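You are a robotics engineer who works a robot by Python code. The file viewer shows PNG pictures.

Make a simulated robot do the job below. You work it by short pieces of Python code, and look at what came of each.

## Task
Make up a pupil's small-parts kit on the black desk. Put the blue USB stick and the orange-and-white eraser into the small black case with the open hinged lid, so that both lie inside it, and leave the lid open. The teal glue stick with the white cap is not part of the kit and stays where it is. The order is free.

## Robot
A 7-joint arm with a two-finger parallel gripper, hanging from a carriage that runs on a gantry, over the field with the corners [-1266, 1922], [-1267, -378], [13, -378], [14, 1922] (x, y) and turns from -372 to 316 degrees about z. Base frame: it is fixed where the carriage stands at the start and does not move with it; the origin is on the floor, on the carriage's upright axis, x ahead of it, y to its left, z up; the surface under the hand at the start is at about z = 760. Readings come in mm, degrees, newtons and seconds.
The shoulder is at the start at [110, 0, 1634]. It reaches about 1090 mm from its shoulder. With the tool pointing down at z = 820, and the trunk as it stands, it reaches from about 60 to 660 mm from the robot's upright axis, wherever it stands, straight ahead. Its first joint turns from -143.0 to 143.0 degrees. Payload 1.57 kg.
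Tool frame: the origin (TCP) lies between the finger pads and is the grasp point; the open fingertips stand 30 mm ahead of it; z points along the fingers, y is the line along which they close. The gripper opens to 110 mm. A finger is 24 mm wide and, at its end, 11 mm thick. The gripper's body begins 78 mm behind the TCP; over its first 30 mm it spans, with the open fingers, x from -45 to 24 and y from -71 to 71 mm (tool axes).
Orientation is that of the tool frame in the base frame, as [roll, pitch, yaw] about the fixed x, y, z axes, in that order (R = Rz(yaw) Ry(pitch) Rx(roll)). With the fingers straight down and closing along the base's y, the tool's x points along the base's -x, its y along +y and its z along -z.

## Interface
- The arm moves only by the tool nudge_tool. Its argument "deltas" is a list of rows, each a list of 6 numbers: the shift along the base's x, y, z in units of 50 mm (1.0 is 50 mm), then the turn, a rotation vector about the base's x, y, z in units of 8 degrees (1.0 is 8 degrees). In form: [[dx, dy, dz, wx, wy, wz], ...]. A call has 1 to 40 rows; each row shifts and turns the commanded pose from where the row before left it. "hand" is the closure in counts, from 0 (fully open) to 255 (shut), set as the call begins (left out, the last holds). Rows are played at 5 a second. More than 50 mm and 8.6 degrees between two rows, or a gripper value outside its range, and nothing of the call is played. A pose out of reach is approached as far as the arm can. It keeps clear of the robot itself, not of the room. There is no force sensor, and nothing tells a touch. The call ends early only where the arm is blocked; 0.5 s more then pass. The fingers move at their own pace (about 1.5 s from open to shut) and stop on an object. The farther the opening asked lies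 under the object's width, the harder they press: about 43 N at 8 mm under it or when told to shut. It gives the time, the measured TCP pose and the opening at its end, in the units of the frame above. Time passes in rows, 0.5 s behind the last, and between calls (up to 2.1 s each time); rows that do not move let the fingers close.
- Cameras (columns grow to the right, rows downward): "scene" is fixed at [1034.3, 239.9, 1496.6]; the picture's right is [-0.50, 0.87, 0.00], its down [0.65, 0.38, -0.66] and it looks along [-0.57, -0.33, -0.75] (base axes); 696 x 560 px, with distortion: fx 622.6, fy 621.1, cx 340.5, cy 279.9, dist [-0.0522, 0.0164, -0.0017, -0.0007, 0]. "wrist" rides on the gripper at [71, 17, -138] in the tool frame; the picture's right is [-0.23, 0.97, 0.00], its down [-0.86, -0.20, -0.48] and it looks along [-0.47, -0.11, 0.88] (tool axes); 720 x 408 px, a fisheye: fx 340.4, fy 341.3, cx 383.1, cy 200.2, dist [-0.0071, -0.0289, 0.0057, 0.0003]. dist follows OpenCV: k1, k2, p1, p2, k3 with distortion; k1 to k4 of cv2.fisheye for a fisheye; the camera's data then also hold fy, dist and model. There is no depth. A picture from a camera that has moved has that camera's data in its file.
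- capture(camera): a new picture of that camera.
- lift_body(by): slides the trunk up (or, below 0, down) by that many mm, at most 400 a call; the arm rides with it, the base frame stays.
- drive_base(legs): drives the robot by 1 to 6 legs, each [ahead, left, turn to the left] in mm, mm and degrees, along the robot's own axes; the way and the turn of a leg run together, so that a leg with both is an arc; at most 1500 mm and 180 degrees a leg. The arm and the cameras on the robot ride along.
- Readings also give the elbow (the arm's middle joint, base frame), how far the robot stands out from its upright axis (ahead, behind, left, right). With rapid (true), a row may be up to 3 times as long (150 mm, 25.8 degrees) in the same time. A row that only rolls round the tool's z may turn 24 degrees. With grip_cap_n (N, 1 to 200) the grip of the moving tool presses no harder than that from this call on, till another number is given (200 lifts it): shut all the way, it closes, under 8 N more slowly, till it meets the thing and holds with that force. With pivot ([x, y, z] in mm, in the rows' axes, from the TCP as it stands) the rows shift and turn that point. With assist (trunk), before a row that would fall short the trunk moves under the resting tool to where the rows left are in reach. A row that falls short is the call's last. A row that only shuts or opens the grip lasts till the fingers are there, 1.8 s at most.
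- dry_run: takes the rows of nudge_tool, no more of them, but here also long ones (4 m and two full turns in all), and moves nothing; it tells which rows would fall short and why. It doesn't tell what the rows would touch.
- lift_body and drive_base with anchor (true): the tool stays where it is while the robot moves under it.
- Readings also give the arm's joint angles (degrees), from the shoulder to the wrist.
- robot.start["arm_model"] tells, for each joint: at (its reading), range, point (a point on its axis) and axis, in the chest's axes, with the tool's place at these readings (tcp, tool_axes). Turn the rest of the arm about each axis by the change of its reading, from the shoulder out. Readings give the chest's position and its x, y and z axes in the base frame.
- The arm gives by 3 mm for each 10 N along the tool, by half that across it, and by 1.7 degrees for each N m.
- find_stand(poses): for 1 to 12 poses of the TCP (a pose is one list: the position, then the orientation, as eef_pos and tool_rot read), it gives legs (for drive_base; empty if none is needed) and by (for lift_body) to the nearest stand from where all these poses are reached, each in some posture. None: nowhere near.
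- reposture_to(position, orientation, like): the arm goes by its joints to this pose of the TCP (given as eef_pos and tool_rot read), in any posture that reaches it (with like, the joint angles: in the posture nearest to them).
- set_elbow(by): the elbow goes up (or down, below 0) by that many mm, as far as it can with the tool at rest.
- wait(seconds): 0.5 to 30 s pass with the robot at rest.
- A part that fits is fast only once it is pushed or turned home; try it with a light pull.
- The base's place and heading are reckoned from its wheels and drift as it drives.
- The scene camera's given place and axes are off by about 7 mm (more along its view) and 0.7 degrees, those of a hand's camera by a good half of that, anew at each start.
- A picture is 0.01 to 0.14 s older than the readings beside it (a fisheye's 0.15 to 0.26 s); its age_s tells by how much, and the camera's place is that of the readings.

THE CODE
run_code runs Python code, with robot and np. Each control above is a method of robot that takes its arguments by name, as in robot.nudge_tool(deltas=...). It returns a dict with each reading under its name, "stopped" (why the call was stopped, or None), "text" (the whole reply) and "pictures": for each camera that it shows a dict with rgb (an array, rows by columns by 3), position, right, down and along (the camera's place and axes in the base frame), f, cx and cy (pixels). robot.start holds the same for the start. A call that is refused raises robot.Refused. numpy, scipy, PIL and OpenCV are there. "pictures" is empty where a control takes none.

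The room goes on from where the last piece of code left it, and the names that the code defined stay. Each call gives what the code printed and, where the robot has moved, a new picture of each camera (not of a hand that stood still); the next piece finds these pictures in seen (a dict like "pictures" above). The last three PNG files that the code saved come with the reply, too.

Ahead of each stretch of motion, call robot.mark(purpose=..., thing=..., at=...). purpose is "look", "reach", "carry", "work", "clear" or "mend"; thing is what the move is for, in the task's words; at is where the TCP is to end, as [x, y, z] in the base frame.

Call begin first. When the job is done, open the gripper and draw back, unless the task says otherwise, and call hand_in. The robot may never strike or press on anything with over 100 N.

Request:
begin()

```text
The code runs in /workdir/runs/start0.
time: 0.0
eef_pos: [624.1, -371.4, 1056.8]
tool_rot: [180.0, 0.1, -179.9]
grip_width: 109.9
joint angles: [-1.1, 26.6, 24.5, 0.0, 7.8, -27.8, -48.6]
elbow: [484.7, -216.8, 1398.1]
trunk travel left (down, up): [-487.0, 108.0]
robot x, y, heading: [-3.0, 1.6, -0.1]
stands out: [689.0, 140.0, 100.0, 443.0]
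chest position: [-0.3, 0.0, 1548.7]
chest axes: [[1.0, 0.0, 0.0], [0.0, 1.0, 0.0], [0.0, 0.0, 1.0]]
at 0 s; pictures: scene, wrist
```

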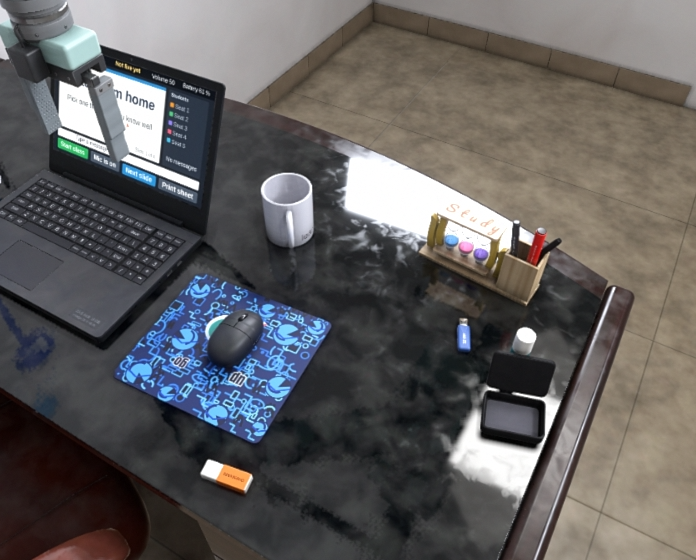

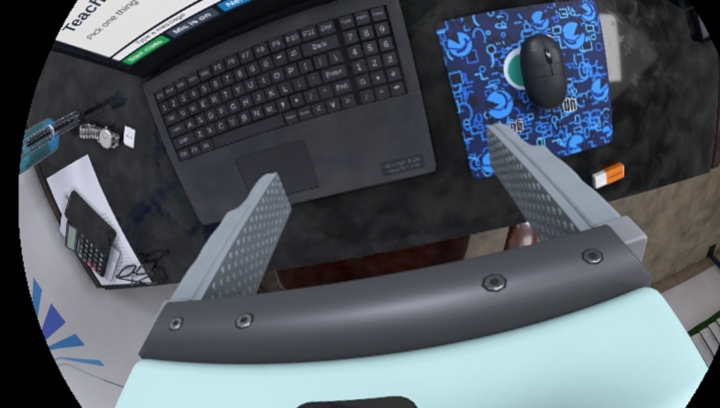

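```python
import json
from PIL import Image
s=robot.start
for k,v in s.items():
    if k!='pictures': print(k,':',v)
for c,p in s['pictures'].items():
    print(c,{k:(v if k!='rgb' else v.shape) for k,v in p.items()})
im=Image.fromarray(s['pictures']['scene']['rgb'])
im.crop((410,190,640,470)).resize((230*4,280*4),Image.BICUBIC).save('a.png')
im.crop((180,430,280,520)).resize((100*8,90*8),Image.BICUBIC).save('b.png')
Image.fromarray(s['pictures']['wrist']['rgb']).resize((1440,816),Image.BICUBIC).save('c.png')
```

```text
stopped : None
text : time: 0.0
eef_pos: [624.1, -371.4, 1056.8]
tool_rot: [180.0, 0.1, -179.9]
grip_width: 109.9
joint angles: [-1.1, 26.6, 24.5, 0.0, 7.8, -27.8, -48.6]
elbow: [484.7, -216.8, 1398.1]
trunk travel left (down, up): [-487.0, 108.0]
robot x, y, heading: [-3.0, 1.6, -0.1]
stands out: [689.0, 140.0, 100.0, 443.0]
chest position: [-0.3, 0.0, 1548.7]
chest axes: [[1.0, 0.0, 0.0], [0.0, 1.0, 0.0], [0.0, 0.0, 1.0]]
time : 0.0
eef_pos : [624.1, -371.4, 1056.8]
tool_rot : [180.0, 0.1, -179.9]
grip_width : 109.9
joint angles : [-1.1, 26.6, 24.5, 0.0, 7.8, -27.8, -48.6]
elbow : [484.7, -216.8, 1398.1]
trunk travel left (down, up) : [-487.0, 108.0]
robot x, y, heading : [-3.0, 1.6, -0.1]
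stands out : [689.0, 140.0, 100.0, 443.0]
chest position : [-0.3, 0.0, 1548.7]
chest axes : [[1.0, 0.0, 0.0], [0.0, 1.0, 0.0], [0.0, 0.0, 1.0]]
arm_model : {'at': [-1.05, 26.59, 24.54, 0.0, 7.78, -27.77, -48.58], 'range': [[-141.0, 141.0], [-24.0, 37.0], [-36.0, 36.0], [-17.0, 37.0], [-164.0, 164.0], [-39.0, 39.0], [-172.0, 172.0]], 'point': [[110.0, 0.0, 85.0], [191.3, 1.5, -97.3], [314.2, -23.3, -119.4], [485.7, -217.1, -149.8], [528.6, -265.6, -157.4], [623.2, -372.5, -258.8], [623.2, -372.5, -318.8]], 'axis': [[0.0, 0.0, -1.0], [0.055, -2.9995, 0.0], [-0.3553, -0.0065, -1.9682], [-2.9261, -2.6739, 0.5371], [0.6582, -0.7437, -0.1167], [-2.2466, -1.9882, -0.0005], [0.0, 0.0002, -1.0]], 'slides': [False, False, False, False, False, False, False], 'tcp': [623.2, -372.4, -491.8], 'tool_axes': [[-1.0, -0.0015, 0.0], [-0.0015, 1.0, 0.0002], [0.0, 0.0002, -1.0]]}
scene {'position': array([1034.3,  239.9, 1496.6]), 'right': array([-0.5008,  0.8655,  0.    ]), 'down': array([ 0.6497,  0.376 , -0.6607]), 'along': array([-0.5718, -0.3309, -0.7507]), 'f': 622.6, 'cx': 340.5, 'cy': 279.9, 'fy': 621.1, 'dist': array([-0.0522,  0.0164, -0.0017, -0.0007,  0.    ]), 'model': 'radial', 'age_s': 0.034, 'rgb': (560, 696, 3)}
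wrist {'position': array([ 552.4, -355.4, 1195.9]), 'right': array([0.2258, 0.9742, 0.0025]), 'down': array([ 0.8546, -0.1992,  0.4795]), 'along': array([ 0.4676, -0.1061, -0.8776]), 'f': 340.4, 'cx': 383.1, 'cy': 200.2, 'fy': 341.3, 'dist': array([-0.0071, -0.0289,  0.0057,  0.0003]), 'model': 'fisheye', 'age_s': 0.233, 'rgb': (408, 720, 3)}
at 0 s; pictures: a.png, b.png, c.png
```

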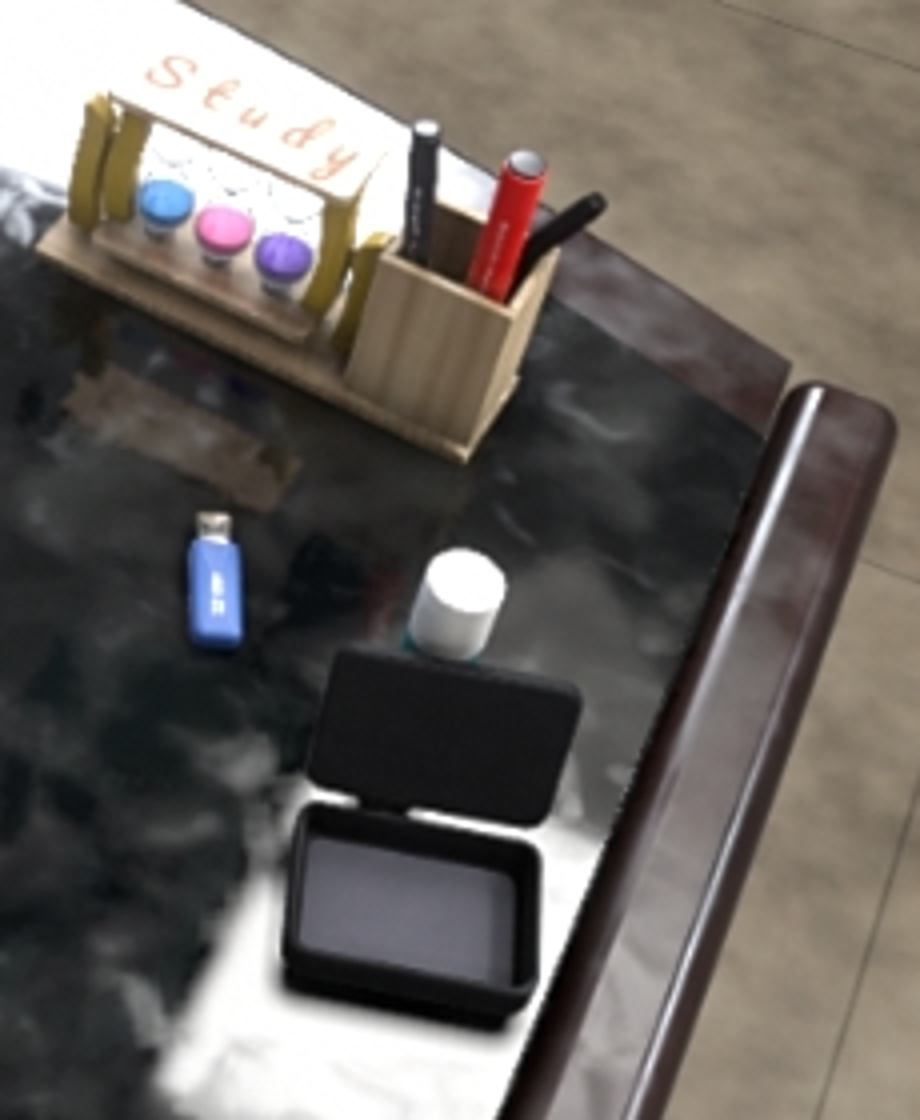

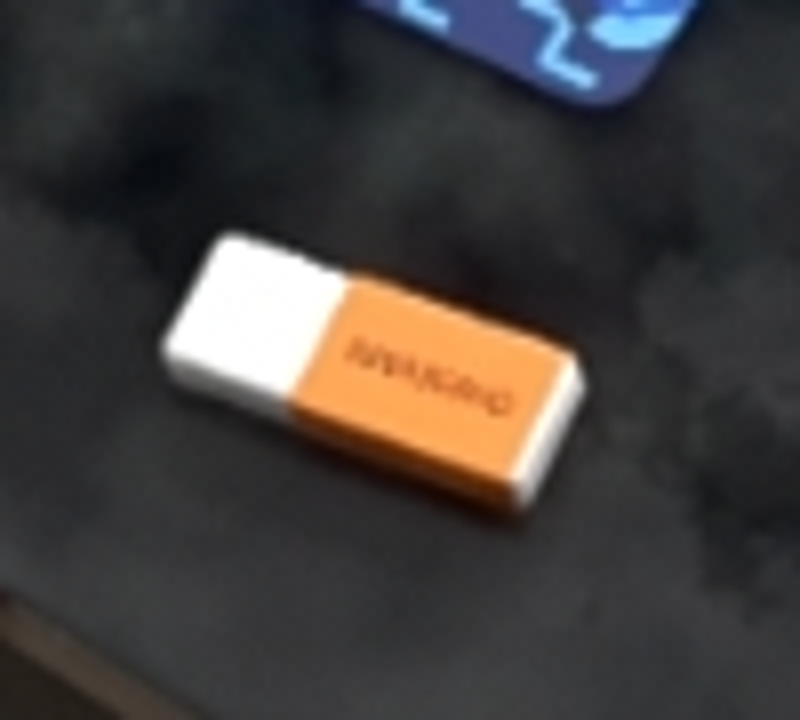

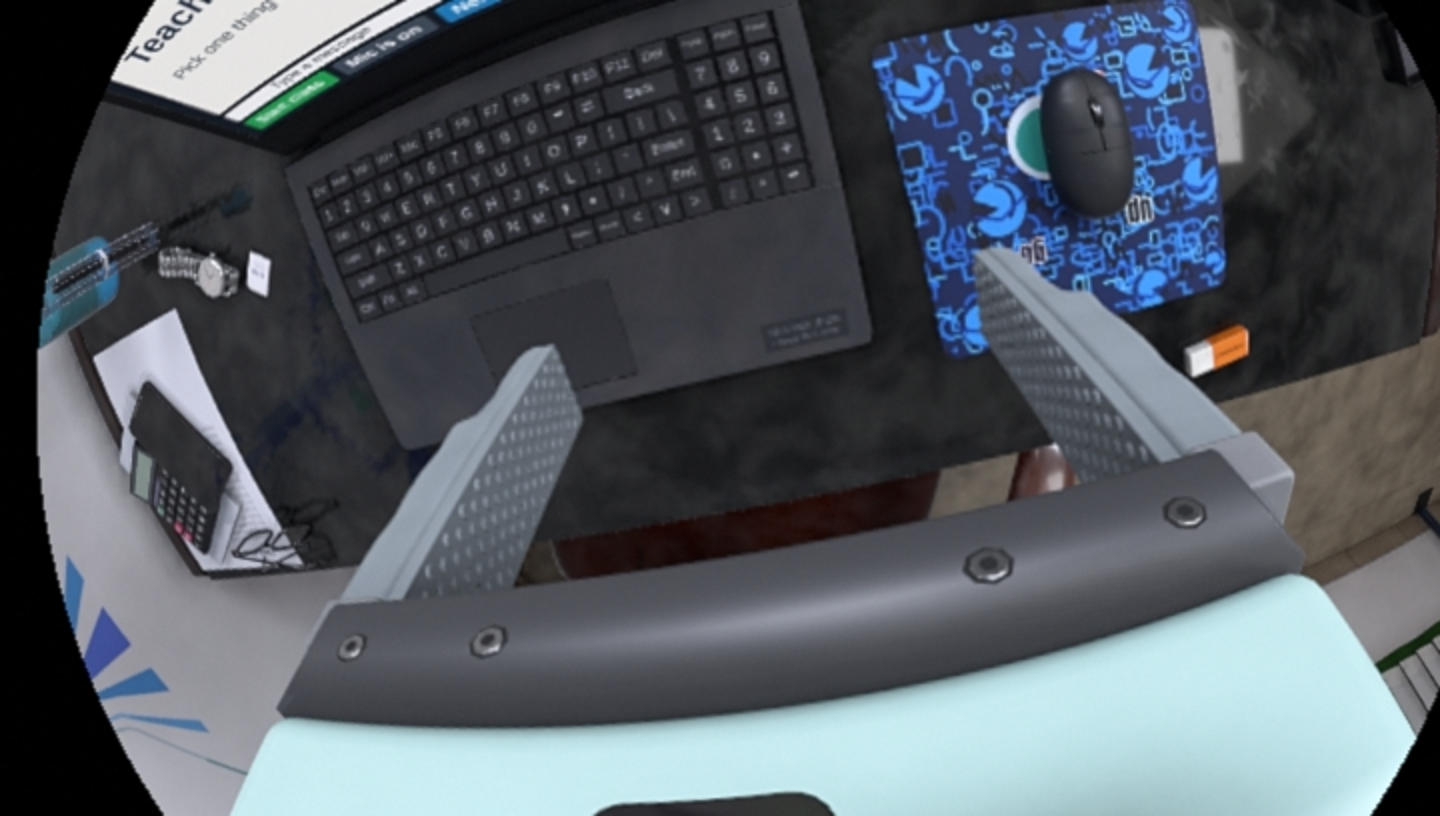

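```python
import cv2
from scipy.spatial.transform import Rotation as Rot
np.set_printoptions(precision=1,suppress=True)
def Kof(p): return np.array([[p['f'],0,p['cx']],[0,p['fy'],p['cy']],[0,0,1.]])
def Rof(p): 
    M=np.array([p['right'],p['down'],p['along']],float).T
    u,_,vt=np.linalg.svd(M); return u@vt
def ray(p,uv):
    pt=np.array(uv,float).reshape(1,1,2)
    if p['model']=='fisheye': n=cv2.fisheye.undistortPoints(pt,Kof(p),np.array(p['dist'],float))
    else: n=cv2.undistortPoints(pt,Kof(p),np.array(p['dist'],float))
    d=Rof(p)@np.array([n[0,0,0],n[0,0,1],1.]); return np.array(p['position'],float),d/np.linalg.norm(d)
def hit(p,uv,z):
    o,d=ray(p,uv); return o+d*(z-o[2])/d[2]
def proj(p,X):
    X=np.atleast_2d(np.array(X,float)); c=(X-p['position'])@Rof(p)
    if p['model']=='fisheye': uv,_=cv2.fisheye.projectPoints(c.reshape(-1,1,3),np.zeros(3),np.zeros(3),Kof(p),np.array(p['dist'],float))
    else: uv,_=cv2.projectPoints(c.reshape(-1,1,3),np.zeros(3),np.zeros(3),Kof(p),np.array(p['dist'],float))
    return uv.reshape(-1,2)
def tri(obs):
    A=np.zeros((3,3));b=np.zeros(3);rs=[ray(p,uv) for p,uv in obs]
    for o,d in rs:
        M=np.eye(3)-np.outer(d,d);A+=M;b+=M@o
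    X=np.linalg.solve(A,b)
    return X,[float(np.linalg.norm(np.cross(X-o,d))) for o,d in rs]
S0=s['pictures']['scene'];W0=s['pictures']['wrist']
def cb(x,y): return (180+(x+.5)/8-.5,430+(y+.5)/8-.5)
def ca(x,y): return (410+(x+.5)/4-.5,190+(y+.5)/4-.5)
def cc(x,y): return ((x+.5)/2-.5,(y+.5)/2-.5)
print('eraser',tri([(S0,cb(370,375)),(W0,cc(1218,348))]))
print('pad corner near right',tri([(S0,(257,443)),(W0,cc(1226,286))]))
print('pad corner near left',tri([(S0,(115,375)),(W0,cc(945,357))]))
print('pad corner far left',tri([(S0,(196,273)),(W0,cc(872,46))]))
print('laptop corner',tri([(S0,(99,337)),(W0,cc(871,343))]))
for z in (760,770):
  print(z)
  for n,q in dict(e1=(225,232),e2=(578,350),e3=(515,485),e4=(162,350)).items(): print(n,hit(S0,cb(*q),z+10))
  for n,q in dict(u1=(213,515),u2=(217,640),u3=(190,540),u4=(241,540)).items(): print(n,hit(S0,ca(*q),z+8))
  for n,q in dict(c1=(298,803),c2=(543,840),c3=(535,998),c4=(282,957)).items(): print(n,hit(S0,ca(*q),z+25))
  for n,q in dict(b3=(520,1025),b4=(280,985)).items(): print(n,hit(S0,ca(*q),z))
  print('glue',hit(S0,ca(465,583),z+90))
  print('holder',hit(S0,ca(465,462),z),hit(S0,ca(38,252),z))
```

```text
eraser (array([822.9, -38.9, 765.1]), [6.147233503862081, 6.147233503862144])
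pad corner near right (array([767.4, -33. , 764.7]), [4.438937262424618, 4.43893726242455])
pad corner near left (array([ 782.6, -273.2,  753. ]), [0.14245839374990546, 0.14245839374976513])
pad corner far left (array([ 563.5, -292.4,  752.3]), [8.975610494906624, 8.975610494906515])
laptop corner (array([ 751.7, -327. ,  770.3]), [0.38566997675348896, 0.3856699767531926])
760
e1 [821.6 -74.5 770. ]
e2 [809.7 -15.7 770. ]
e3 [832.1 -11.4 770. ]
e4 [842.  -70.9 770. ]
u1 [454.4 113.9 768. ]
u2 [506.1 137.1 768. ]
u3 [469.5 111.1 768. ]
u4 [460.1 127.4 768. ]
c1 [566.1 188.4 785. ]
c2 [539.3 263.9 785. ]
c3 [595.7 279.7 785. ]
c4 [621.6 205.1 785. ]
b3 [591.9 279.9 760. ]
b4 [616.9 207.1 760. ]
glue [504.8 209.7 850. ]
holder [375.9 186.5 760. ] [356.9  -3.  760. ]
770
e1 [824.5 -70.2 780. ]
e2 [812.7 -12.2 780. ]
e3 [834.9  -8.  780. ]
e4 [844.7 -66.6 780. ]
u1 [462.4 115.6 778. ]
u2 [513.4 138.5 778. ]
u3 [477.2 112.9 778. ]
u4 [468. 129. 778.]
c1 [572.7 189.2 795. ]
c2 [546.3 263.6 795. ]
c3 [601.8 279.1 795. ]
c4 [627.4 205.5 795. ]
b3 [597.9 279.4 770. ]
b4 [622.6 207.5 770. ]
glue [513.  210.2 860. ]
holder [384.9 187.2 770. ] [366.1   0.3 770. ]
at 0 s; pictures: none, as the robot has not moved
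```

```python
def zoom(p,box,k,name,gamma=1.0,pts=None):
    a=p['rgb'].astype(float)/255
    a=(a**gamma*255).clip(0,255).astype(np.uint8)
    im=Image.fromarray(a).crop(box).resize(((box[2]-box[0])*k,(box[3]-box[1])*k),Image.BICUBIC)
    if pts is not None:
        from PIL import ImageDraw
        d=ImageDraw.Draw(im)
        for poly in pts:
            q=[((u-box[0]+.5)*k-.5,(v-box[1]+.5)*k-.5) for u,v in poly]
            if len(q)>1: d.line(q,fill=(255,0,0),width=1)
            else: d.ellipse([q[0][0]-2,q[0][1]-2,q[0][0]+2,q[0][1]+2],outline=(255,0,0))
    im.save(name)
zoom(S0,(465,315,575,460),8,'a.png',0.5)
zoom(S0,(0,0,150,180),6,'b.png',0.8)
def down(x,y,z,ax): # ax: heading of tool x
    return [x,y,z,180,0,((ax+180)%360)-180]
for P in ([down(826,-42,790,101),down(826,-42,900,101),down(580,235,790,110),down(580,235,920,110),down(480,125,790,204),down(480,125,920,204)],):
    print(robot.find_stand(poses=P))
```

```text
{'stopped': None, 'text': 'legs: None\nby: None', 'legs': None, 'by': None, 'pictures': {}}
at 0 s; pictures: scene, wrist, a.png, b.png
```

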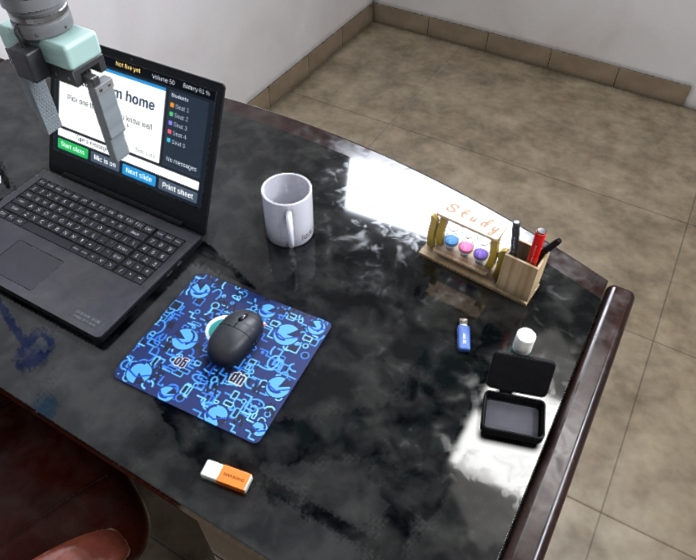

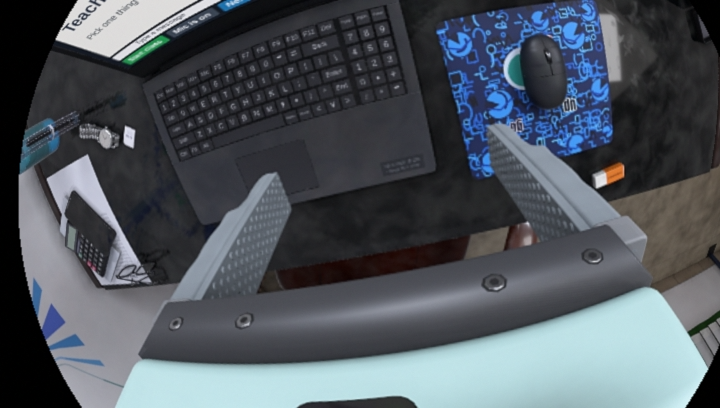

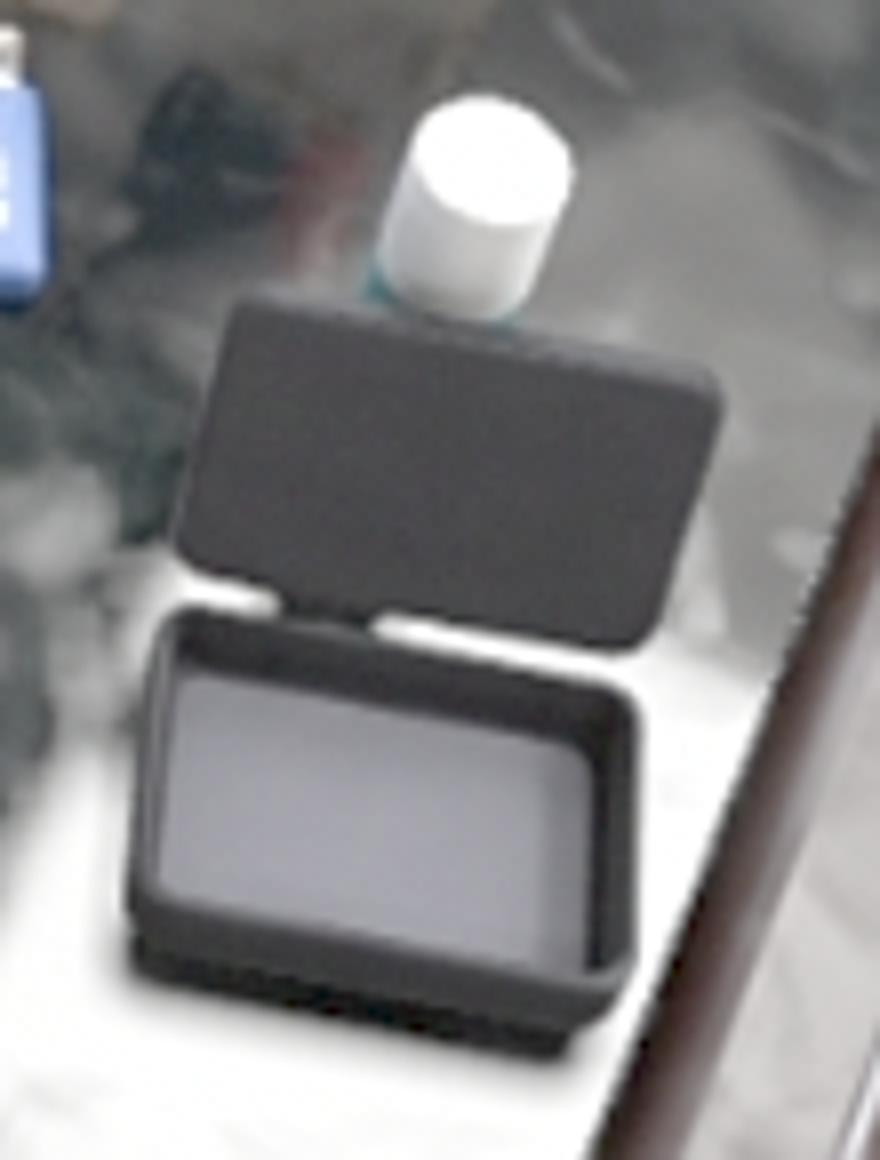

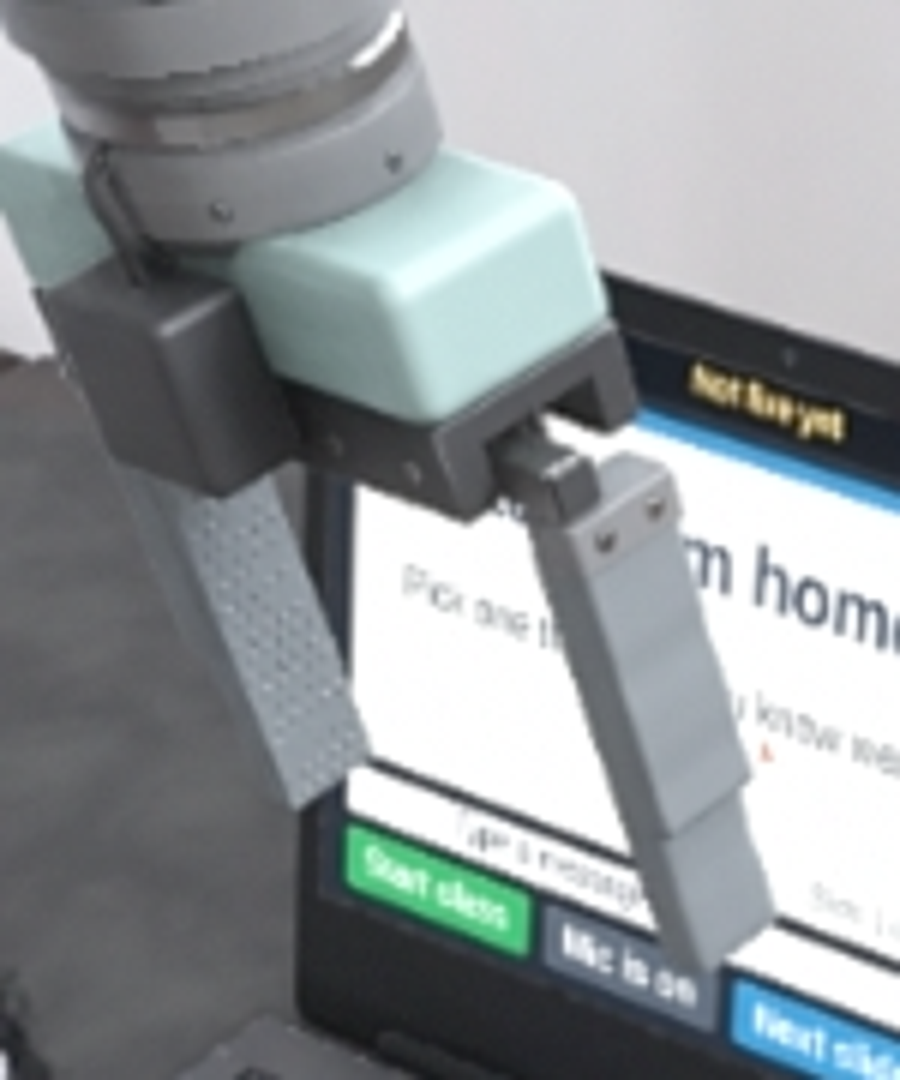

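```python
for P in [down(826,-42,790,101),down(826,-42,790,281),down(826,-42,900,101),down(580,235,790,110),down(580,235,920,110),down(480,125,790,204),down(480,125,920,204)]:
    print(P,robot.find_stand(poses=[P])['text'].replace('\n',' '))
AM=s['arm_model']
def fk(q,chest=np.array([0,0,1548.7])):
    T=np.eye(4);pts=[]
    for i in range(7):
        a=np.array(AM['axis'][i]);p=np.array(AM['point'][i])
        pts.append(T[:3,:3]@p+T[:3,3]+chest)
        R=Rot.from_rotvec(a*np.radians(q[i]-AM['at'][i])).as_matrix()
        M=np.eye(4);M[:3,:3]=R;M[:3,3]=p-R@p
        T=T@M
    return T[:3,:3]@np.array(AM['tcp'])+T[:3,3]+chest, T[:3,:3]@np.array(AM['tool_axes']).T, np.array(pts)
print(fk(AM['at']))
print(fk([0]*7))
```

```text
[826, -42, 790, 180, 0, 101] legs: None by: None
[826, -42, 790, 180, 0, -79] legs: None by: None
[826, -42, 900, 180, 0, 101] legs: None by: None
[580, 235, 790, 180, 0, 110] legs: [] by: -200.0
[580, 235, 920, 180, 0, 110] legs: [] by: -100.0
[480, 125, 790, 180, 0, -156] legs: [] by: -100.0
[480, 125, 920, 180, 0, -156] legs: [] by: 0.0
(array([ 623.2, -372.4, 1056.9]), array([[-1., -0.,  0.],
       [-0.,  1.,  0.],
       [ 0.,  0., -1.]]), array([[ 110. ,    0. , 1633.7],
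       [ 191.3,    1.5, 1451.4],
       [ 314.2,  -23.3, 1429.3],
       [ 485.7, -217.1, 1398.9],
       [ 528.6, -265.6, 1391.3],
       [ 623.2, -372.5, 1289.9],
       [ 623.2, -372.5, 1229.9]]))
(array([107. , -27.1, 614.7]), array([[-1.,  0., -0.],
       [ 0.,  1., -0.],
       [ 0., -0., -1.]]), array([[ 110. ,    0. , 1633.7],
       [ 191.3,    0. , 1451.4],
       [ 191.3,  -27. , 1327. ],
       [ 191.2,  -27.1, 1066.4],
       [ 191.2,  -27.1, 1001.2],
       [ 107.1,  -27.1,  847.7],
       [ 107.1,  -27.1,  787.7]]))
at 0 s; pictures: scene, wrist
```

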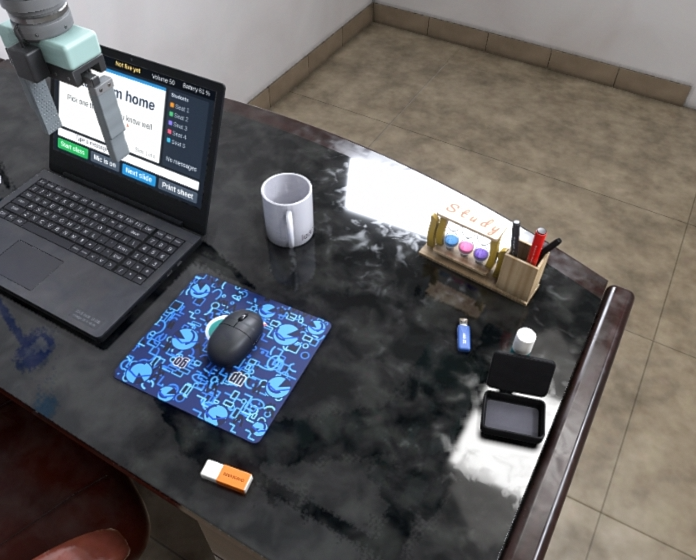

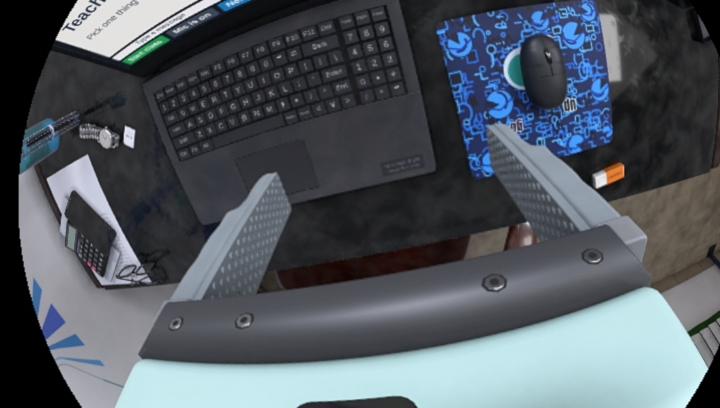

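```python
from scipy.optimize import least_squares
RG=np.array(AM['range'])
def Rdown(ax): return Rot.from_euler('xyz',[180,0,ax],degrees=True).as_matrix()
def lean(R,head,a): # tool z tips toward heading by a degrees
    h=np.radians(head); axis=np.array([np.sin(h),-np.cos(h),0])
    return Rot.from_rotvec(axis*np.radians(a)).as_matrix()@R
def ik(P,R,dz,q0,w=0.002):
    ch=np.array([0,0,1548.7+dz])
    def f(q):
        p,r,_=fk(q,ch)
        return np.r_[p-P,Rot.from_matrix(r@R.T).as_rotvec()*300,(q-q0)*w]
    r=least_squares(f,np.clip(q0,RG[:,0]+.1,RG[:,1]-.1),bounds=(RG[:,0],RG[:,1]))
    return r.x,np.linalg.norm(r.fun[:6]),fk(r.x,ch)[2]
def eul(R): return Rot.from_matrix(R).as_euler('xyz',degrees=True)
q0=np.array(AM['at'])
for a in (0,5,8,10,15,20):
    R=lean(Rdown(101),11,a)
    print(a,eul(R),robot.find_stand(poses=[[826,-42,795,*eul(R)]])['text'].replace('\n',' '))
    for dz in (-200,-250,-300,-350,-400,-450):
        q,e,pts=ik(np.array([826,-42,795]),R,dz,q0)
        print('   ',dz,q,round(e,1),pts[3])
def cz(x,y): return (465+(x+.5)/8-.5,315+(y+.5)/8-.5)
for n,q in dict(oBL=(160,600),oBR=(648,690),oFR=(630,992),oFL=(128,903),iFL=(158,893),iFR=(600,975)).items(): print(n,hit(S0,cz(*q),778))
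for n,q in dict(fBL=(178,666),fBR=(595,745)).items(): print(n,hit(S0,cz(*q),762))
for uv in [(440,180),(330,135),(230,100),(605,285),(500,555),(545,435),(200,520),(0,390)]: print(uv,hit(S0,uv,760))
```

```text
0 [180.   0. 101.] legs: None by: None
    -200 [ -4.3  23.3   3.8   5.2   2.6 -28.8  76.2] 42.9 [ 553.9  -28.1 1119.5]
    -250 [ -4.3  24.8   3.8   5.2   2.  -30.6  76.1] 30.5 [ 562.9  -28.2 1097.5]
    -300 [ -4.2  26.2   3.8   5.3   1.5 -32.5  75.9] 21.2 [ 569.9  -28.2 1076.6]
    -350 [ -4.2  27.8   3.8   5.3   0.9 -34.2  75.8] 15.0 [ 574.6  -28.  1056.5]
    -400 [ -4.1  29.3   3.8   5.3   0.3 -35.8  75.7] 12.0 [ 577.   -27.6 1037. ]
    -450 [ -4.1  30.8   3.7   5.3  -0.3 -37.3  75.6] 12.1 [ 576.9  -27.1 1017.7]
5 [175.   0. 101.] legs: [[10.4, -74.9, 0.0]] by: -400.0
    -200 [ -3.9  23.1   3.9   5.2   3.9 -27.5  75.6] 28.5 [ 552.5  -32.2 1116.3]
    -250 [ -3.8  24.6   3.9   5.2   3.4 -29.4  75.5] 15.6 [ 561.9  -32.5 1094.8]
    -300 [ -3.8  26.1   3.9   5.2   2.8 -31.3  75.5] 6.0 [ 569.2  -32.5 1074.6]
    -350 [ -6.9  27.8   6.2   5.    2.9 -32.9  74.2] 0.0 [ 574.3  -27.4 1057.3]
    -400 [-13.5  29.6  10.8   4.5   2.1 -34.1  71.4] 0.0 [ 574.2  -15.5 1043.7]
    -450 [-13.6  31.1  10.7   4.8   0.4 -35.8  71.2] 0.0 [ 573.8  -14.2 1022.6]
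8 [172.   0. 101.] legs: [[10.4, -74.9, 0.0]] by: -400.0
    -200 [ -3.6  23.    3.9   5.2   4.8 -26.7  75.1] 20.1 [ 551.4  -34.9 1114.1]
    -250 [ -3.5  24.5   4.    5.2   4.3 -28.7  75.1] 6.9 [ 561.1  -35.2 1093. ]
    -300 [-12.1  26.5  10.2   4.1   6.2 -29.7  71.6] 0.0 [ 568.6  -22.1 1084.2]
    -350 [-18.8  28.6  14.9   3.1   5.1 -30.4  68.6] 0.0 [ 568.3   -9.9 1075.5]
    -400 [-21.6  30.3  16.9   3.2   2.7 -32.1  67.4] 0.0 [ 566.    -3.7 1056. ]
    -450 [-22.2  31.7  17.    3.9   0.3 -34.1  67.2] 0.0 [ 564.5   -1.2 1030.7]
10 [170.   0. 101.] legs: [[10.4, -74.9, 0.0]] by: -400.0
    -200 [ -3.4  22.9   4.    5.2   5.4 -26.2  74.8] 14.5 [ 550.6  -36.8 1112.5]
    -250 [ -3.3  24.4   4.    5.2   4.9 -28.2  74.8] 1.1 [ 560.6  -37.1 1091.6]
    -300 [-17.5  27.1  14.2   2.7   7.9 -27.9  68.4] 0.0 [ 566.1  -14.6 1097. ]
    -350 [-22.3  29.1  17.6   2.1   5.6 -29.   66.3] 0.0 [ 564.1   -5.4 1084.8]
    -400 [-25.1  30.7  19.5   2.4   2.9 -30.8  65.4] 0.0 [ 560.6    0.5 1063.3]
    -450 [-26.   32.   19.8   3.4   0.3 -33.   65.3] 0.0 [ 558.3    3.7 1035.8]
15 [165.   0. 101.] legs: [] by: -400.0
    -200 [ -2.9  22.7   4.1   5.2   7.2 -24.8  73.7] 1.1 [ 548.4  -41.7 1107.9]
    -250 [-18.4  25.8  15.3   1.2  12.6 -23.4  65.4] 0.0 [ 560.6  -18.2 1125.9]
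    -300 [-23.8  28.2  19.3  -0.1  10.2 -24.   62.7] 0.0 [ 559.7   -8.7 1120.4]
    -350 [-27.9  30.2  22.2  -0.2   6.6 -25.5  61.7] 0.0 [ 554.4   -1.5 1104.5]
    -400 [-31.1  31.8  24.2   0.6   3.1 -27.6  61.3] 0.0 [ 547.7    5.  1079.7]
    -450 [-33.1  33.1  25.1   2.1   0.1 -30.3  61.4] 0.0 [ 543.    10.5 1047.6]
20 [160.   0. 101.] legs: [] by: -400.0
    -200 [-15.9  24.   13.8   0.8  17.5 -19.8  63.1] 0.0 [ 553.8  -27.8 1142.2]
    -250 [-21.9  26.8  18.6  -1.5  16.5 -19.6  58.7] 0.0 [ 558.1  -18.1 1146. ]
    -300 [-26.4  29.2  22.   -2.4  12.6 -20.4  57.3] 0.0 [ 554.4  -11.4 1138.3]
    -350 [-30.7  31.3  25.   -2.3   7.7 -22.1  57.3] 0.0 [ 546.    -4.7 1121.2]
    -400 [-34.9  33.   27.5  -1.1   3.2 -24.5  57.5] 0.0 [ 536.     3.4 1094.1]
    -450 [-38.2  34.2  29.2   0.8  -0.1 -27.6  57.9] 0.0 [ 528.2   12.2 1058. ]
oBL [560. 188. 778.]
oBR [536.1 264.9 778. ]
oFR [590.6 279.8 778. ]
oFL [615.4 204.4 778. ]
iFL [611.3 208.  778. ]
iFR [590.1 274.7 778. ]
fBL [560.1 194.3 762. ]
fBR [539.6 261.  762. ]
(440, 180) [169.  -49.2 760. ]
(330, 135) [ 150.8 -295.4  760. ]
(230, 100) [ 148.8 -544.1  760. ]
(605, 285) [273.5 282.5 760. ]
(500, 555) [746.3 284.6 760. ]
(545, 435) [573.5 281.1 760. ]
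(200, 520) [885.8 -38.3 760. ]
(0, 390) [ 885.1 -389.7  760. ]
at 0 s; pictures: scene, wrist
```

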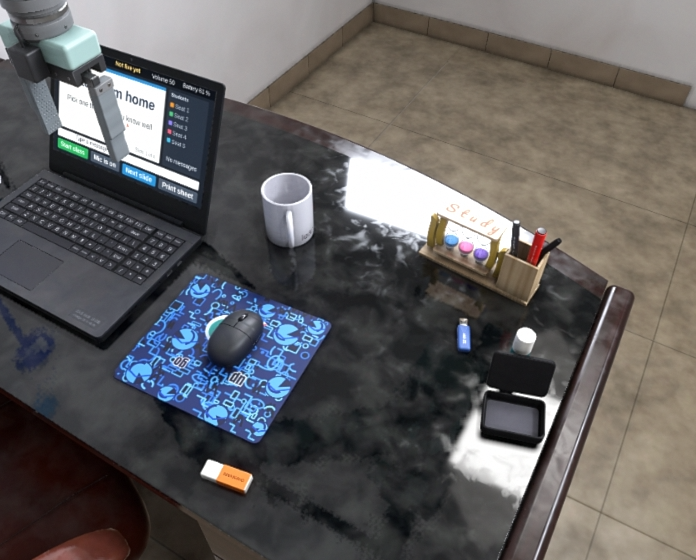

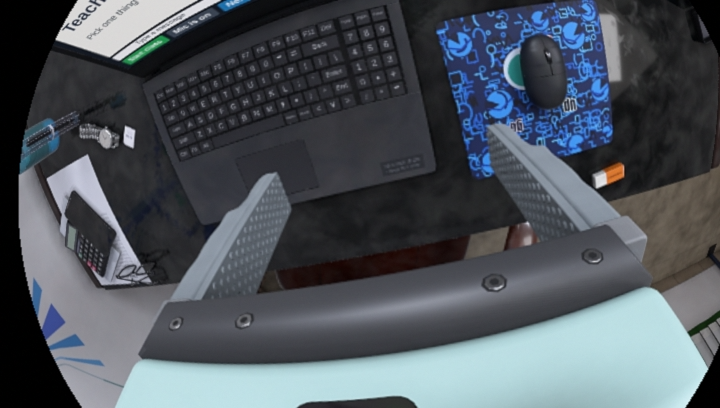

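```python
from scipy.spatial.transform import Slerp
from scipy.interpolate import CubicSpline, PchipInterpolator
CUR={'p':np.array(s['eef_pos'],float),'R':Rot.from_euler('xyz',s['tool_rot'],degrees=True).as_matrix()}
def mkrows(wps,vmax=40,wmax=7.5,start=None,ease=True):
    st=start or CUR
    P=np.array([st['p']]+[np.array(w[0],float) for w in wps]);Rs=Rot.from_matrix(np.array([st['R']]+[w[1] for w in wps]))
    seg=[max(np.linalg.norm(P[i+1]-P[i])/vmax,np.degrees((Rs[i+1]*Rs[i].inv()).magnitude())/wmax,1e-3) for i in range(len(P)-1)]
    t=np.r_[0,np.cumsum(seg)];f=PchipInterpolator(t,P) if len(P)>2 else (lambda x: P[0]+np.outer(x/t[-1],P[1]-P[0]))
    sl=Slerp(t,Rs)
    n=int(np.ceil(t[-1]))+(2 if ease else 0)
    while True:
        w=np.ones(n)
        if ease and n>=4: w[0]=.5;w[-1]=.35;w[-2]=.7
        tt=np.r_[0,np.cumsum(w)]/w.sum()*t[-1];tt=np.clip(tt,0,t[-1])
        pp=f(tt);rr=sl(tt)
        rows=[np.r_[(pp[i+1]-pp[i])/50,np.degrees((rr[i+1]*rr[i].inv()).as_rotvec())/8] for i in range(n)]
        if max(np.linalg.norm(r[:3]) for r in rows)<0.98 and max(np.linalg.norm(r[3:]) for r in rows)<1.05: break
        n+=1
    return [[float(x) for x in r] for r in rows]
def show(r):
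    print('stopped',r['stopped'],'t',r.get('time'),'pos',r.get('eef_pos'),'rot',r.get('tool_rot'),'grip',r.get('grip_width'),'q',r.get('joint angles'),'elbow',r.get('elbow'),'chest',r.get('chest position'))
def go(wps,hand=None,vmax=40,wmax=7.5,ease=True,**kw):
    rows=mkrows(wps,vmax,wmax,ease=ease)
    if hand is not None: kw['hand']=int(hand)
    r=robot.nudge_tool(deltas=rows,**kw)
    CUR['p']=np.array(wps[-1][0],float);CUR['R']=wps[-1][1]
    show(r)
    Rm=Rot.from_euler('xyz',r['tool_rot'],degrees=True)
    print('  err',np.array(r['eef_pos'])-CUR['p'],np.degrees((Rm*Rot.from_matrix(CUR['R']).inv()).as_rotvec()))
    return r
def hc(w): return int(round(255*(1-w/110)))
RE=lean(Rdown(101),11,7)
RM=lean(Rdown(135),0,5)
PM=np.array([725,-190,975.])
print(robot.dry_run(deltas=mkrows([(PM,RM)]))['text'])
up=np.array([0,0,400.])
print(robot.dry_run(deltas=mkrows([(PM,RM),(PM+up,RM),(np.array([818,-42,875])+up,RE),(np.array([828,-42,795])+up,RE)]))['text'])
print(hit(S0,(203,237),770))
for z in (950,1000,1020): print(hit(S0,(226,83),z))
```

```text
every row is in reach
every row is in reach
[ 512.9 -325.3  770. ]
[ 340.  -377.9  950. ]
[ 403.5 -321.4 1000. ]
[ 428.9 -298.8 1020. ]
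at 0 s; pictures: scene, wrist
```

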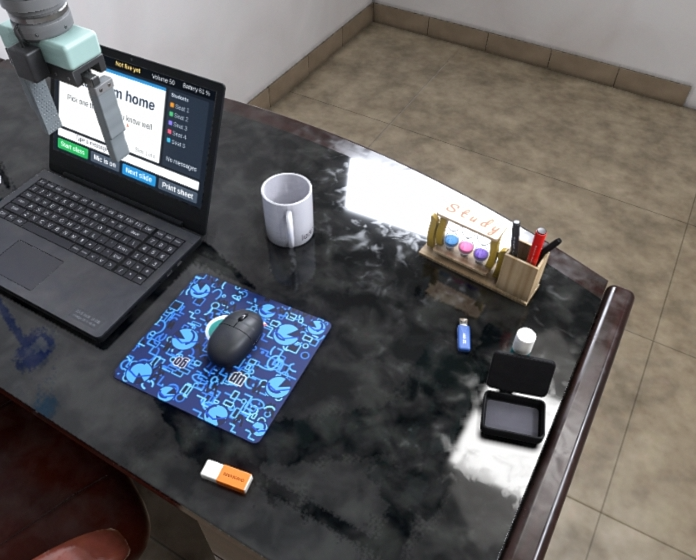

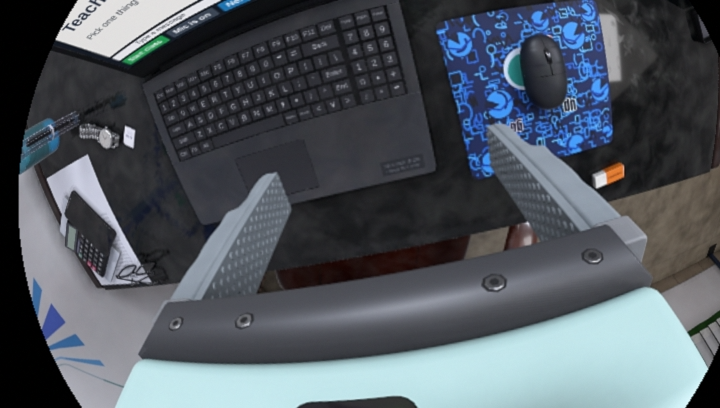

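```python
robot.mark(purpose='reach',thing='orange-and-white eraser',at=[826,-42,795])
r=go([(PM,RM)],hand=hc(44))
W1=r['pictures'].get('wrist');S1=r['pictures'].get('scene')
print(r['text'])
q1=np.array(r['joint angles'])
for dz in (-100,-200,-300,-400):
    q1,e,pts=ik(PM,RM,dz,q1);print(dz,q1,round(e,2),pts[3])
```

```text
stopped None t 2.4 pos [723.7, -190.2, 975.2] rot [176.3, 3.4, 134.8] grip 44.2 q [-10.0, 26.3, 18.4, -3.7, 10.3, -20.7, 14.5] elbow [536.7, -103.6, 1359.7] chest [-0.3, 0.0, 1548.7]
  err [-1.3 -0.2  0.2] [ 0.2 -0.  -0.1]
time: 2.4
eef_pos: [723.7, -190.2, 975.2]
tool_rot: [176.3, 3.4, 134.8]
grip_width: 44.2
joint angles: [-10.0, 26.3, 18.4, -3.7, 10.3, -20.7, 14.5]
elbow: [536.7, -103.6, 1359.7]
joints allow a turn about the tool's z of: [150.0, -210.0]
trunk travel left (down, up): [-487.0, 108.0]
robot x, y, heading: [-3.0, 1.6, -0.1]
stands out: [774.0, 140.0, 100.0, 254.0]
chest position: [-0.3, 0.0, 1548.7]
chest axes: [[1.0, 0.0, 0.0], [0.0, 1.0, 0.0], [0.0, 0.0, 1.0]]
-100 [-12.   30.4  20.3  -5.1   1.7 -22.1  15.7] 0.0 [ 545.4 -108.4 1358.5]
-200 [-12.2  35.6  20.6  -7.   -9.2 -23.6  19.4] 0.0 [ 530.9 -112.9 1344.3]
-300 [-30.1  37.   30.7   0.8 -16.  -32.9  11.6] 0.0 [ 509.9  -64.  1240.6]
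-400 [-27.2  37.   27.    5.3 -17.2 -39.   10.4] 14.72 [ 521.3  -56.5 1150.6]
at 2 s; pictures: scene, wrist
```

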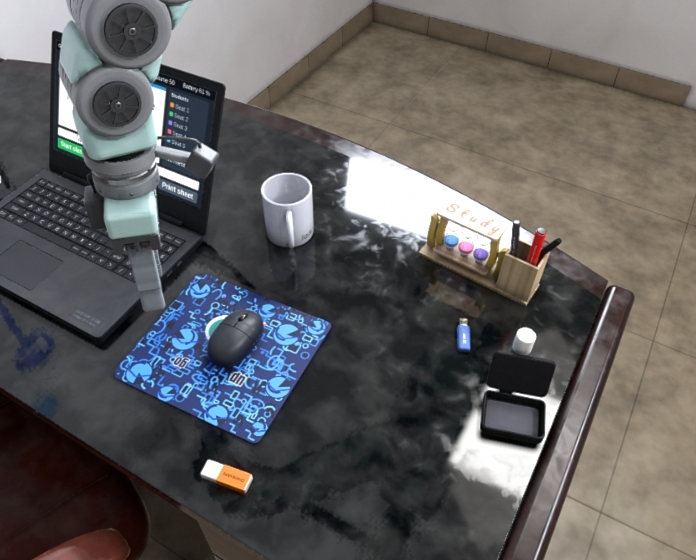

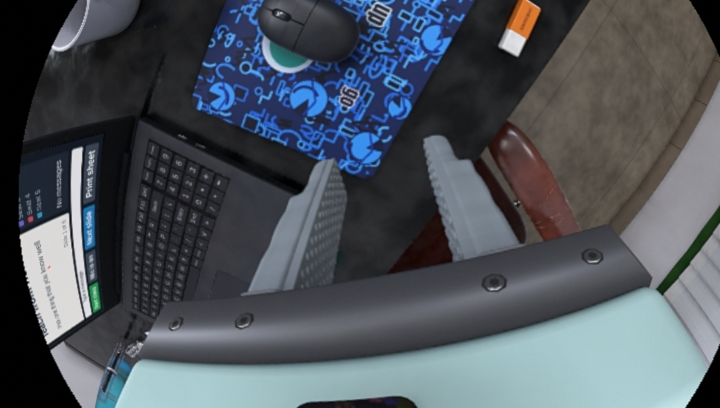

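```python
for d in (340,370,400):
    print(d,robot.dry_run(deltas=mkrows([(PM+np.array([0,0,d]),RM)]))['text'])
zoom(W1,(470,0,570,80),10,'a.png')
print(tri([(S0,cb(370,375)),(W0,cc(1218,348)),(W1,(519.5,26))]))
```

```text
340 every row is in reach
370 every row is in reach
400 every row is in reach
Traceback (most recent call last):
  File "code8", line 3, in <module>
    zoom(W1,(470,0,570,80),10,'a.png')
    ~~~~^^^^^^^^^^^^^^^^^^^^^^^^^^^^^^
  File "code3", line 2, in zoom
    a=p['rgb'].astype(float)/255
      ~^^^^^^^
TypeError: 'NoneType' object is not subscriptable
at 2 s; pictures: scene, wrist
```

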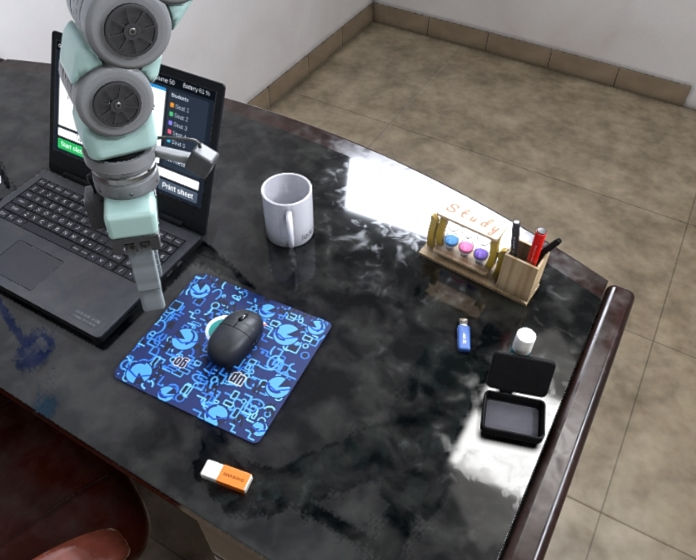

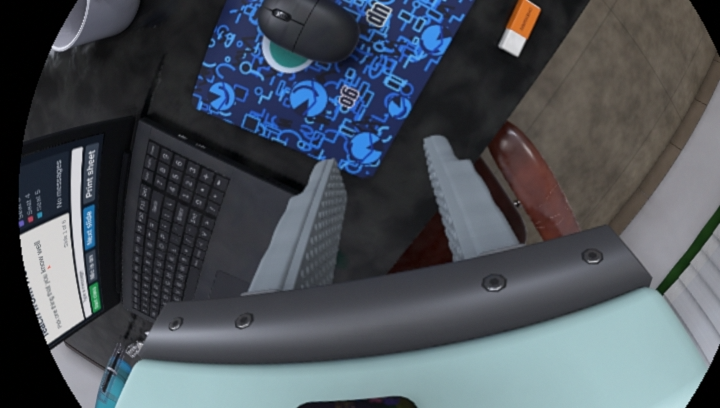

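```python
W1=seen['wrist'];S1=seen['scene']
print({k:v for k,v in W1.items() if k!='rgb'})
zoom(W1,(470,0,570,80),10,'a.png')
print(tri([(S0,cb(370,375)),(W0,cc(1218,348)),(W1,(519.5,26))]))
print(tri([(W0,cc(1218,348)),(W1,(519.5,26))]))
print(hit(W1,(519.5,26),768))
```

```text
{'position': array([ 672. , -127.6, 1108.7]), 'right': array([0.8, 0.5, 0.1]), 'down': array([ 0.4, -0.7,  0.5]), 'along': array([ 0.3, -0.4, -0.9]), 'f': 340.4, 'cx': 383.1, 'cy': 200.2, 'fy': 341.3, 'dist': array([-0., -0.,  0.,  0.]), 'model': 'fisheye', 'age_s': 0.23}
(array([821.2, -38. , 763.8]), [8.06583937315375, 4.381927463058245, 3.9864515103925706])
(array([815.6, -37.7, 768.7]), [0.23395928018340015, 0.23395928018349063])
[815.6 -37.5 768. ]
at 2 s; pictures: a.png
```

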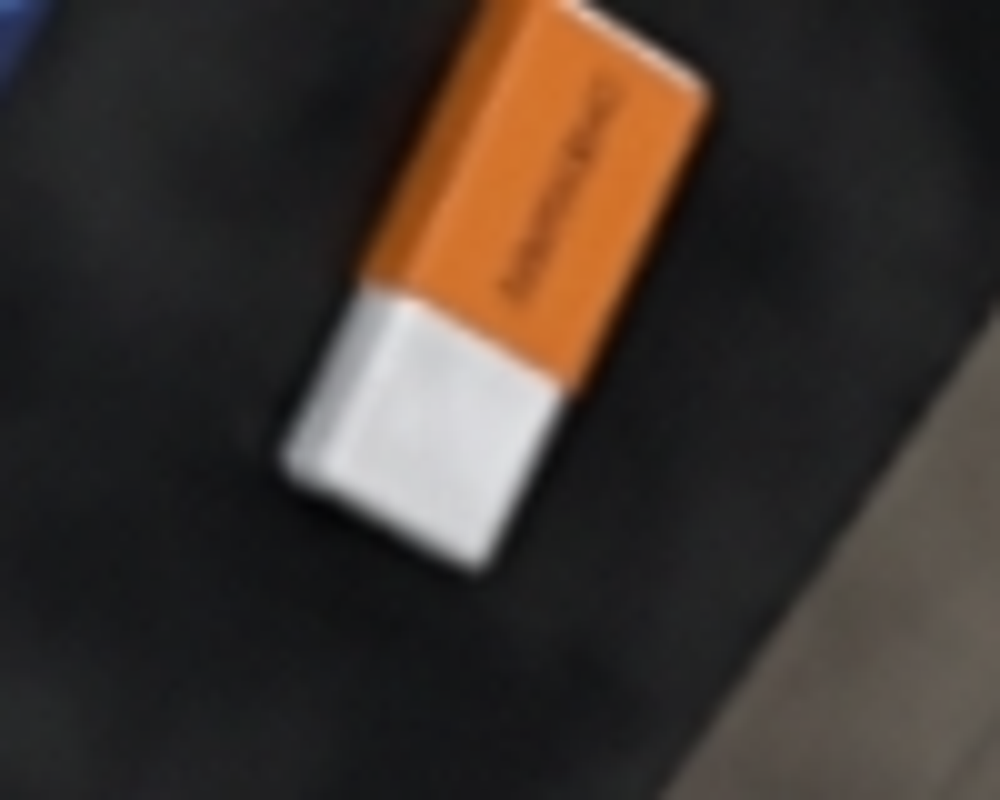

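```python
RE=lean(Rdown(101),11,5)
up=np.array([0,0,370.])
t=robot.dry_run(deltas=mkrows([(PM+up,RM),(np.array([812,-42,860])+up,RE),(np.array([824,-38,793])+up,RE)]))['text'];print(t)
if t.startswith('every'):
    r=robot.lift_body(by=-370,anchor=True);show(r)
    if r['stopped'] is None:
        CUR['p']=np.array(r['eef_pos'],float)
        print(robot.dry_run(deltas=mkrows([(np.array([812,-42,860]),RE)]))['text'])
```

```text
every row is in reach
stopped None t 8.6 pos [723.7, -190.7, 975.4] rot [176.3, 3.4, 134.8] grip 44.2 q [-28.3, 37.1, 29.3, 3.2, -16.3, -36.4, 9.7] elbow [525.2, -65.5, 1222.7] chest [0.3, 0.0, 1178.5]
every row is in reach
at 9 s; pictures: scene, wrist
```

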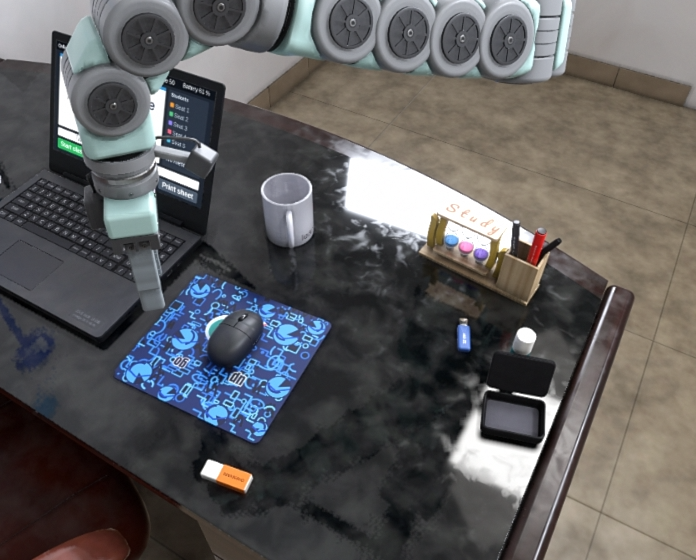

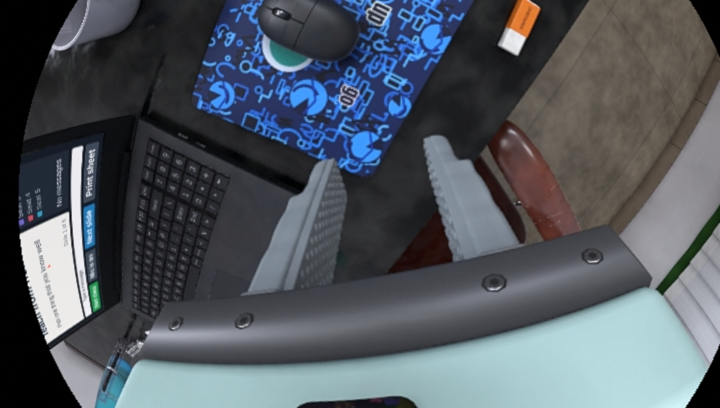

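```python
r=go([(np.array([813,-39,845]),RE)])
```

```text
stopped None t 10.8 pos [813.8, -39.4, 844.5] rot [175.1, 0.0, 100.9] grip 44.2 q [-19.0, 33.0, 15.5, -0.1, -2.8, -31.0, 67.1] elbow [577.8, -0.1, 1139.6] chest [-1.0, 0.2, 1164.7]
  err [ 0.8 -0.4 -0.5] [-0.   0.1 -0.1]
at 11 s; pictures: scene, wrist
```

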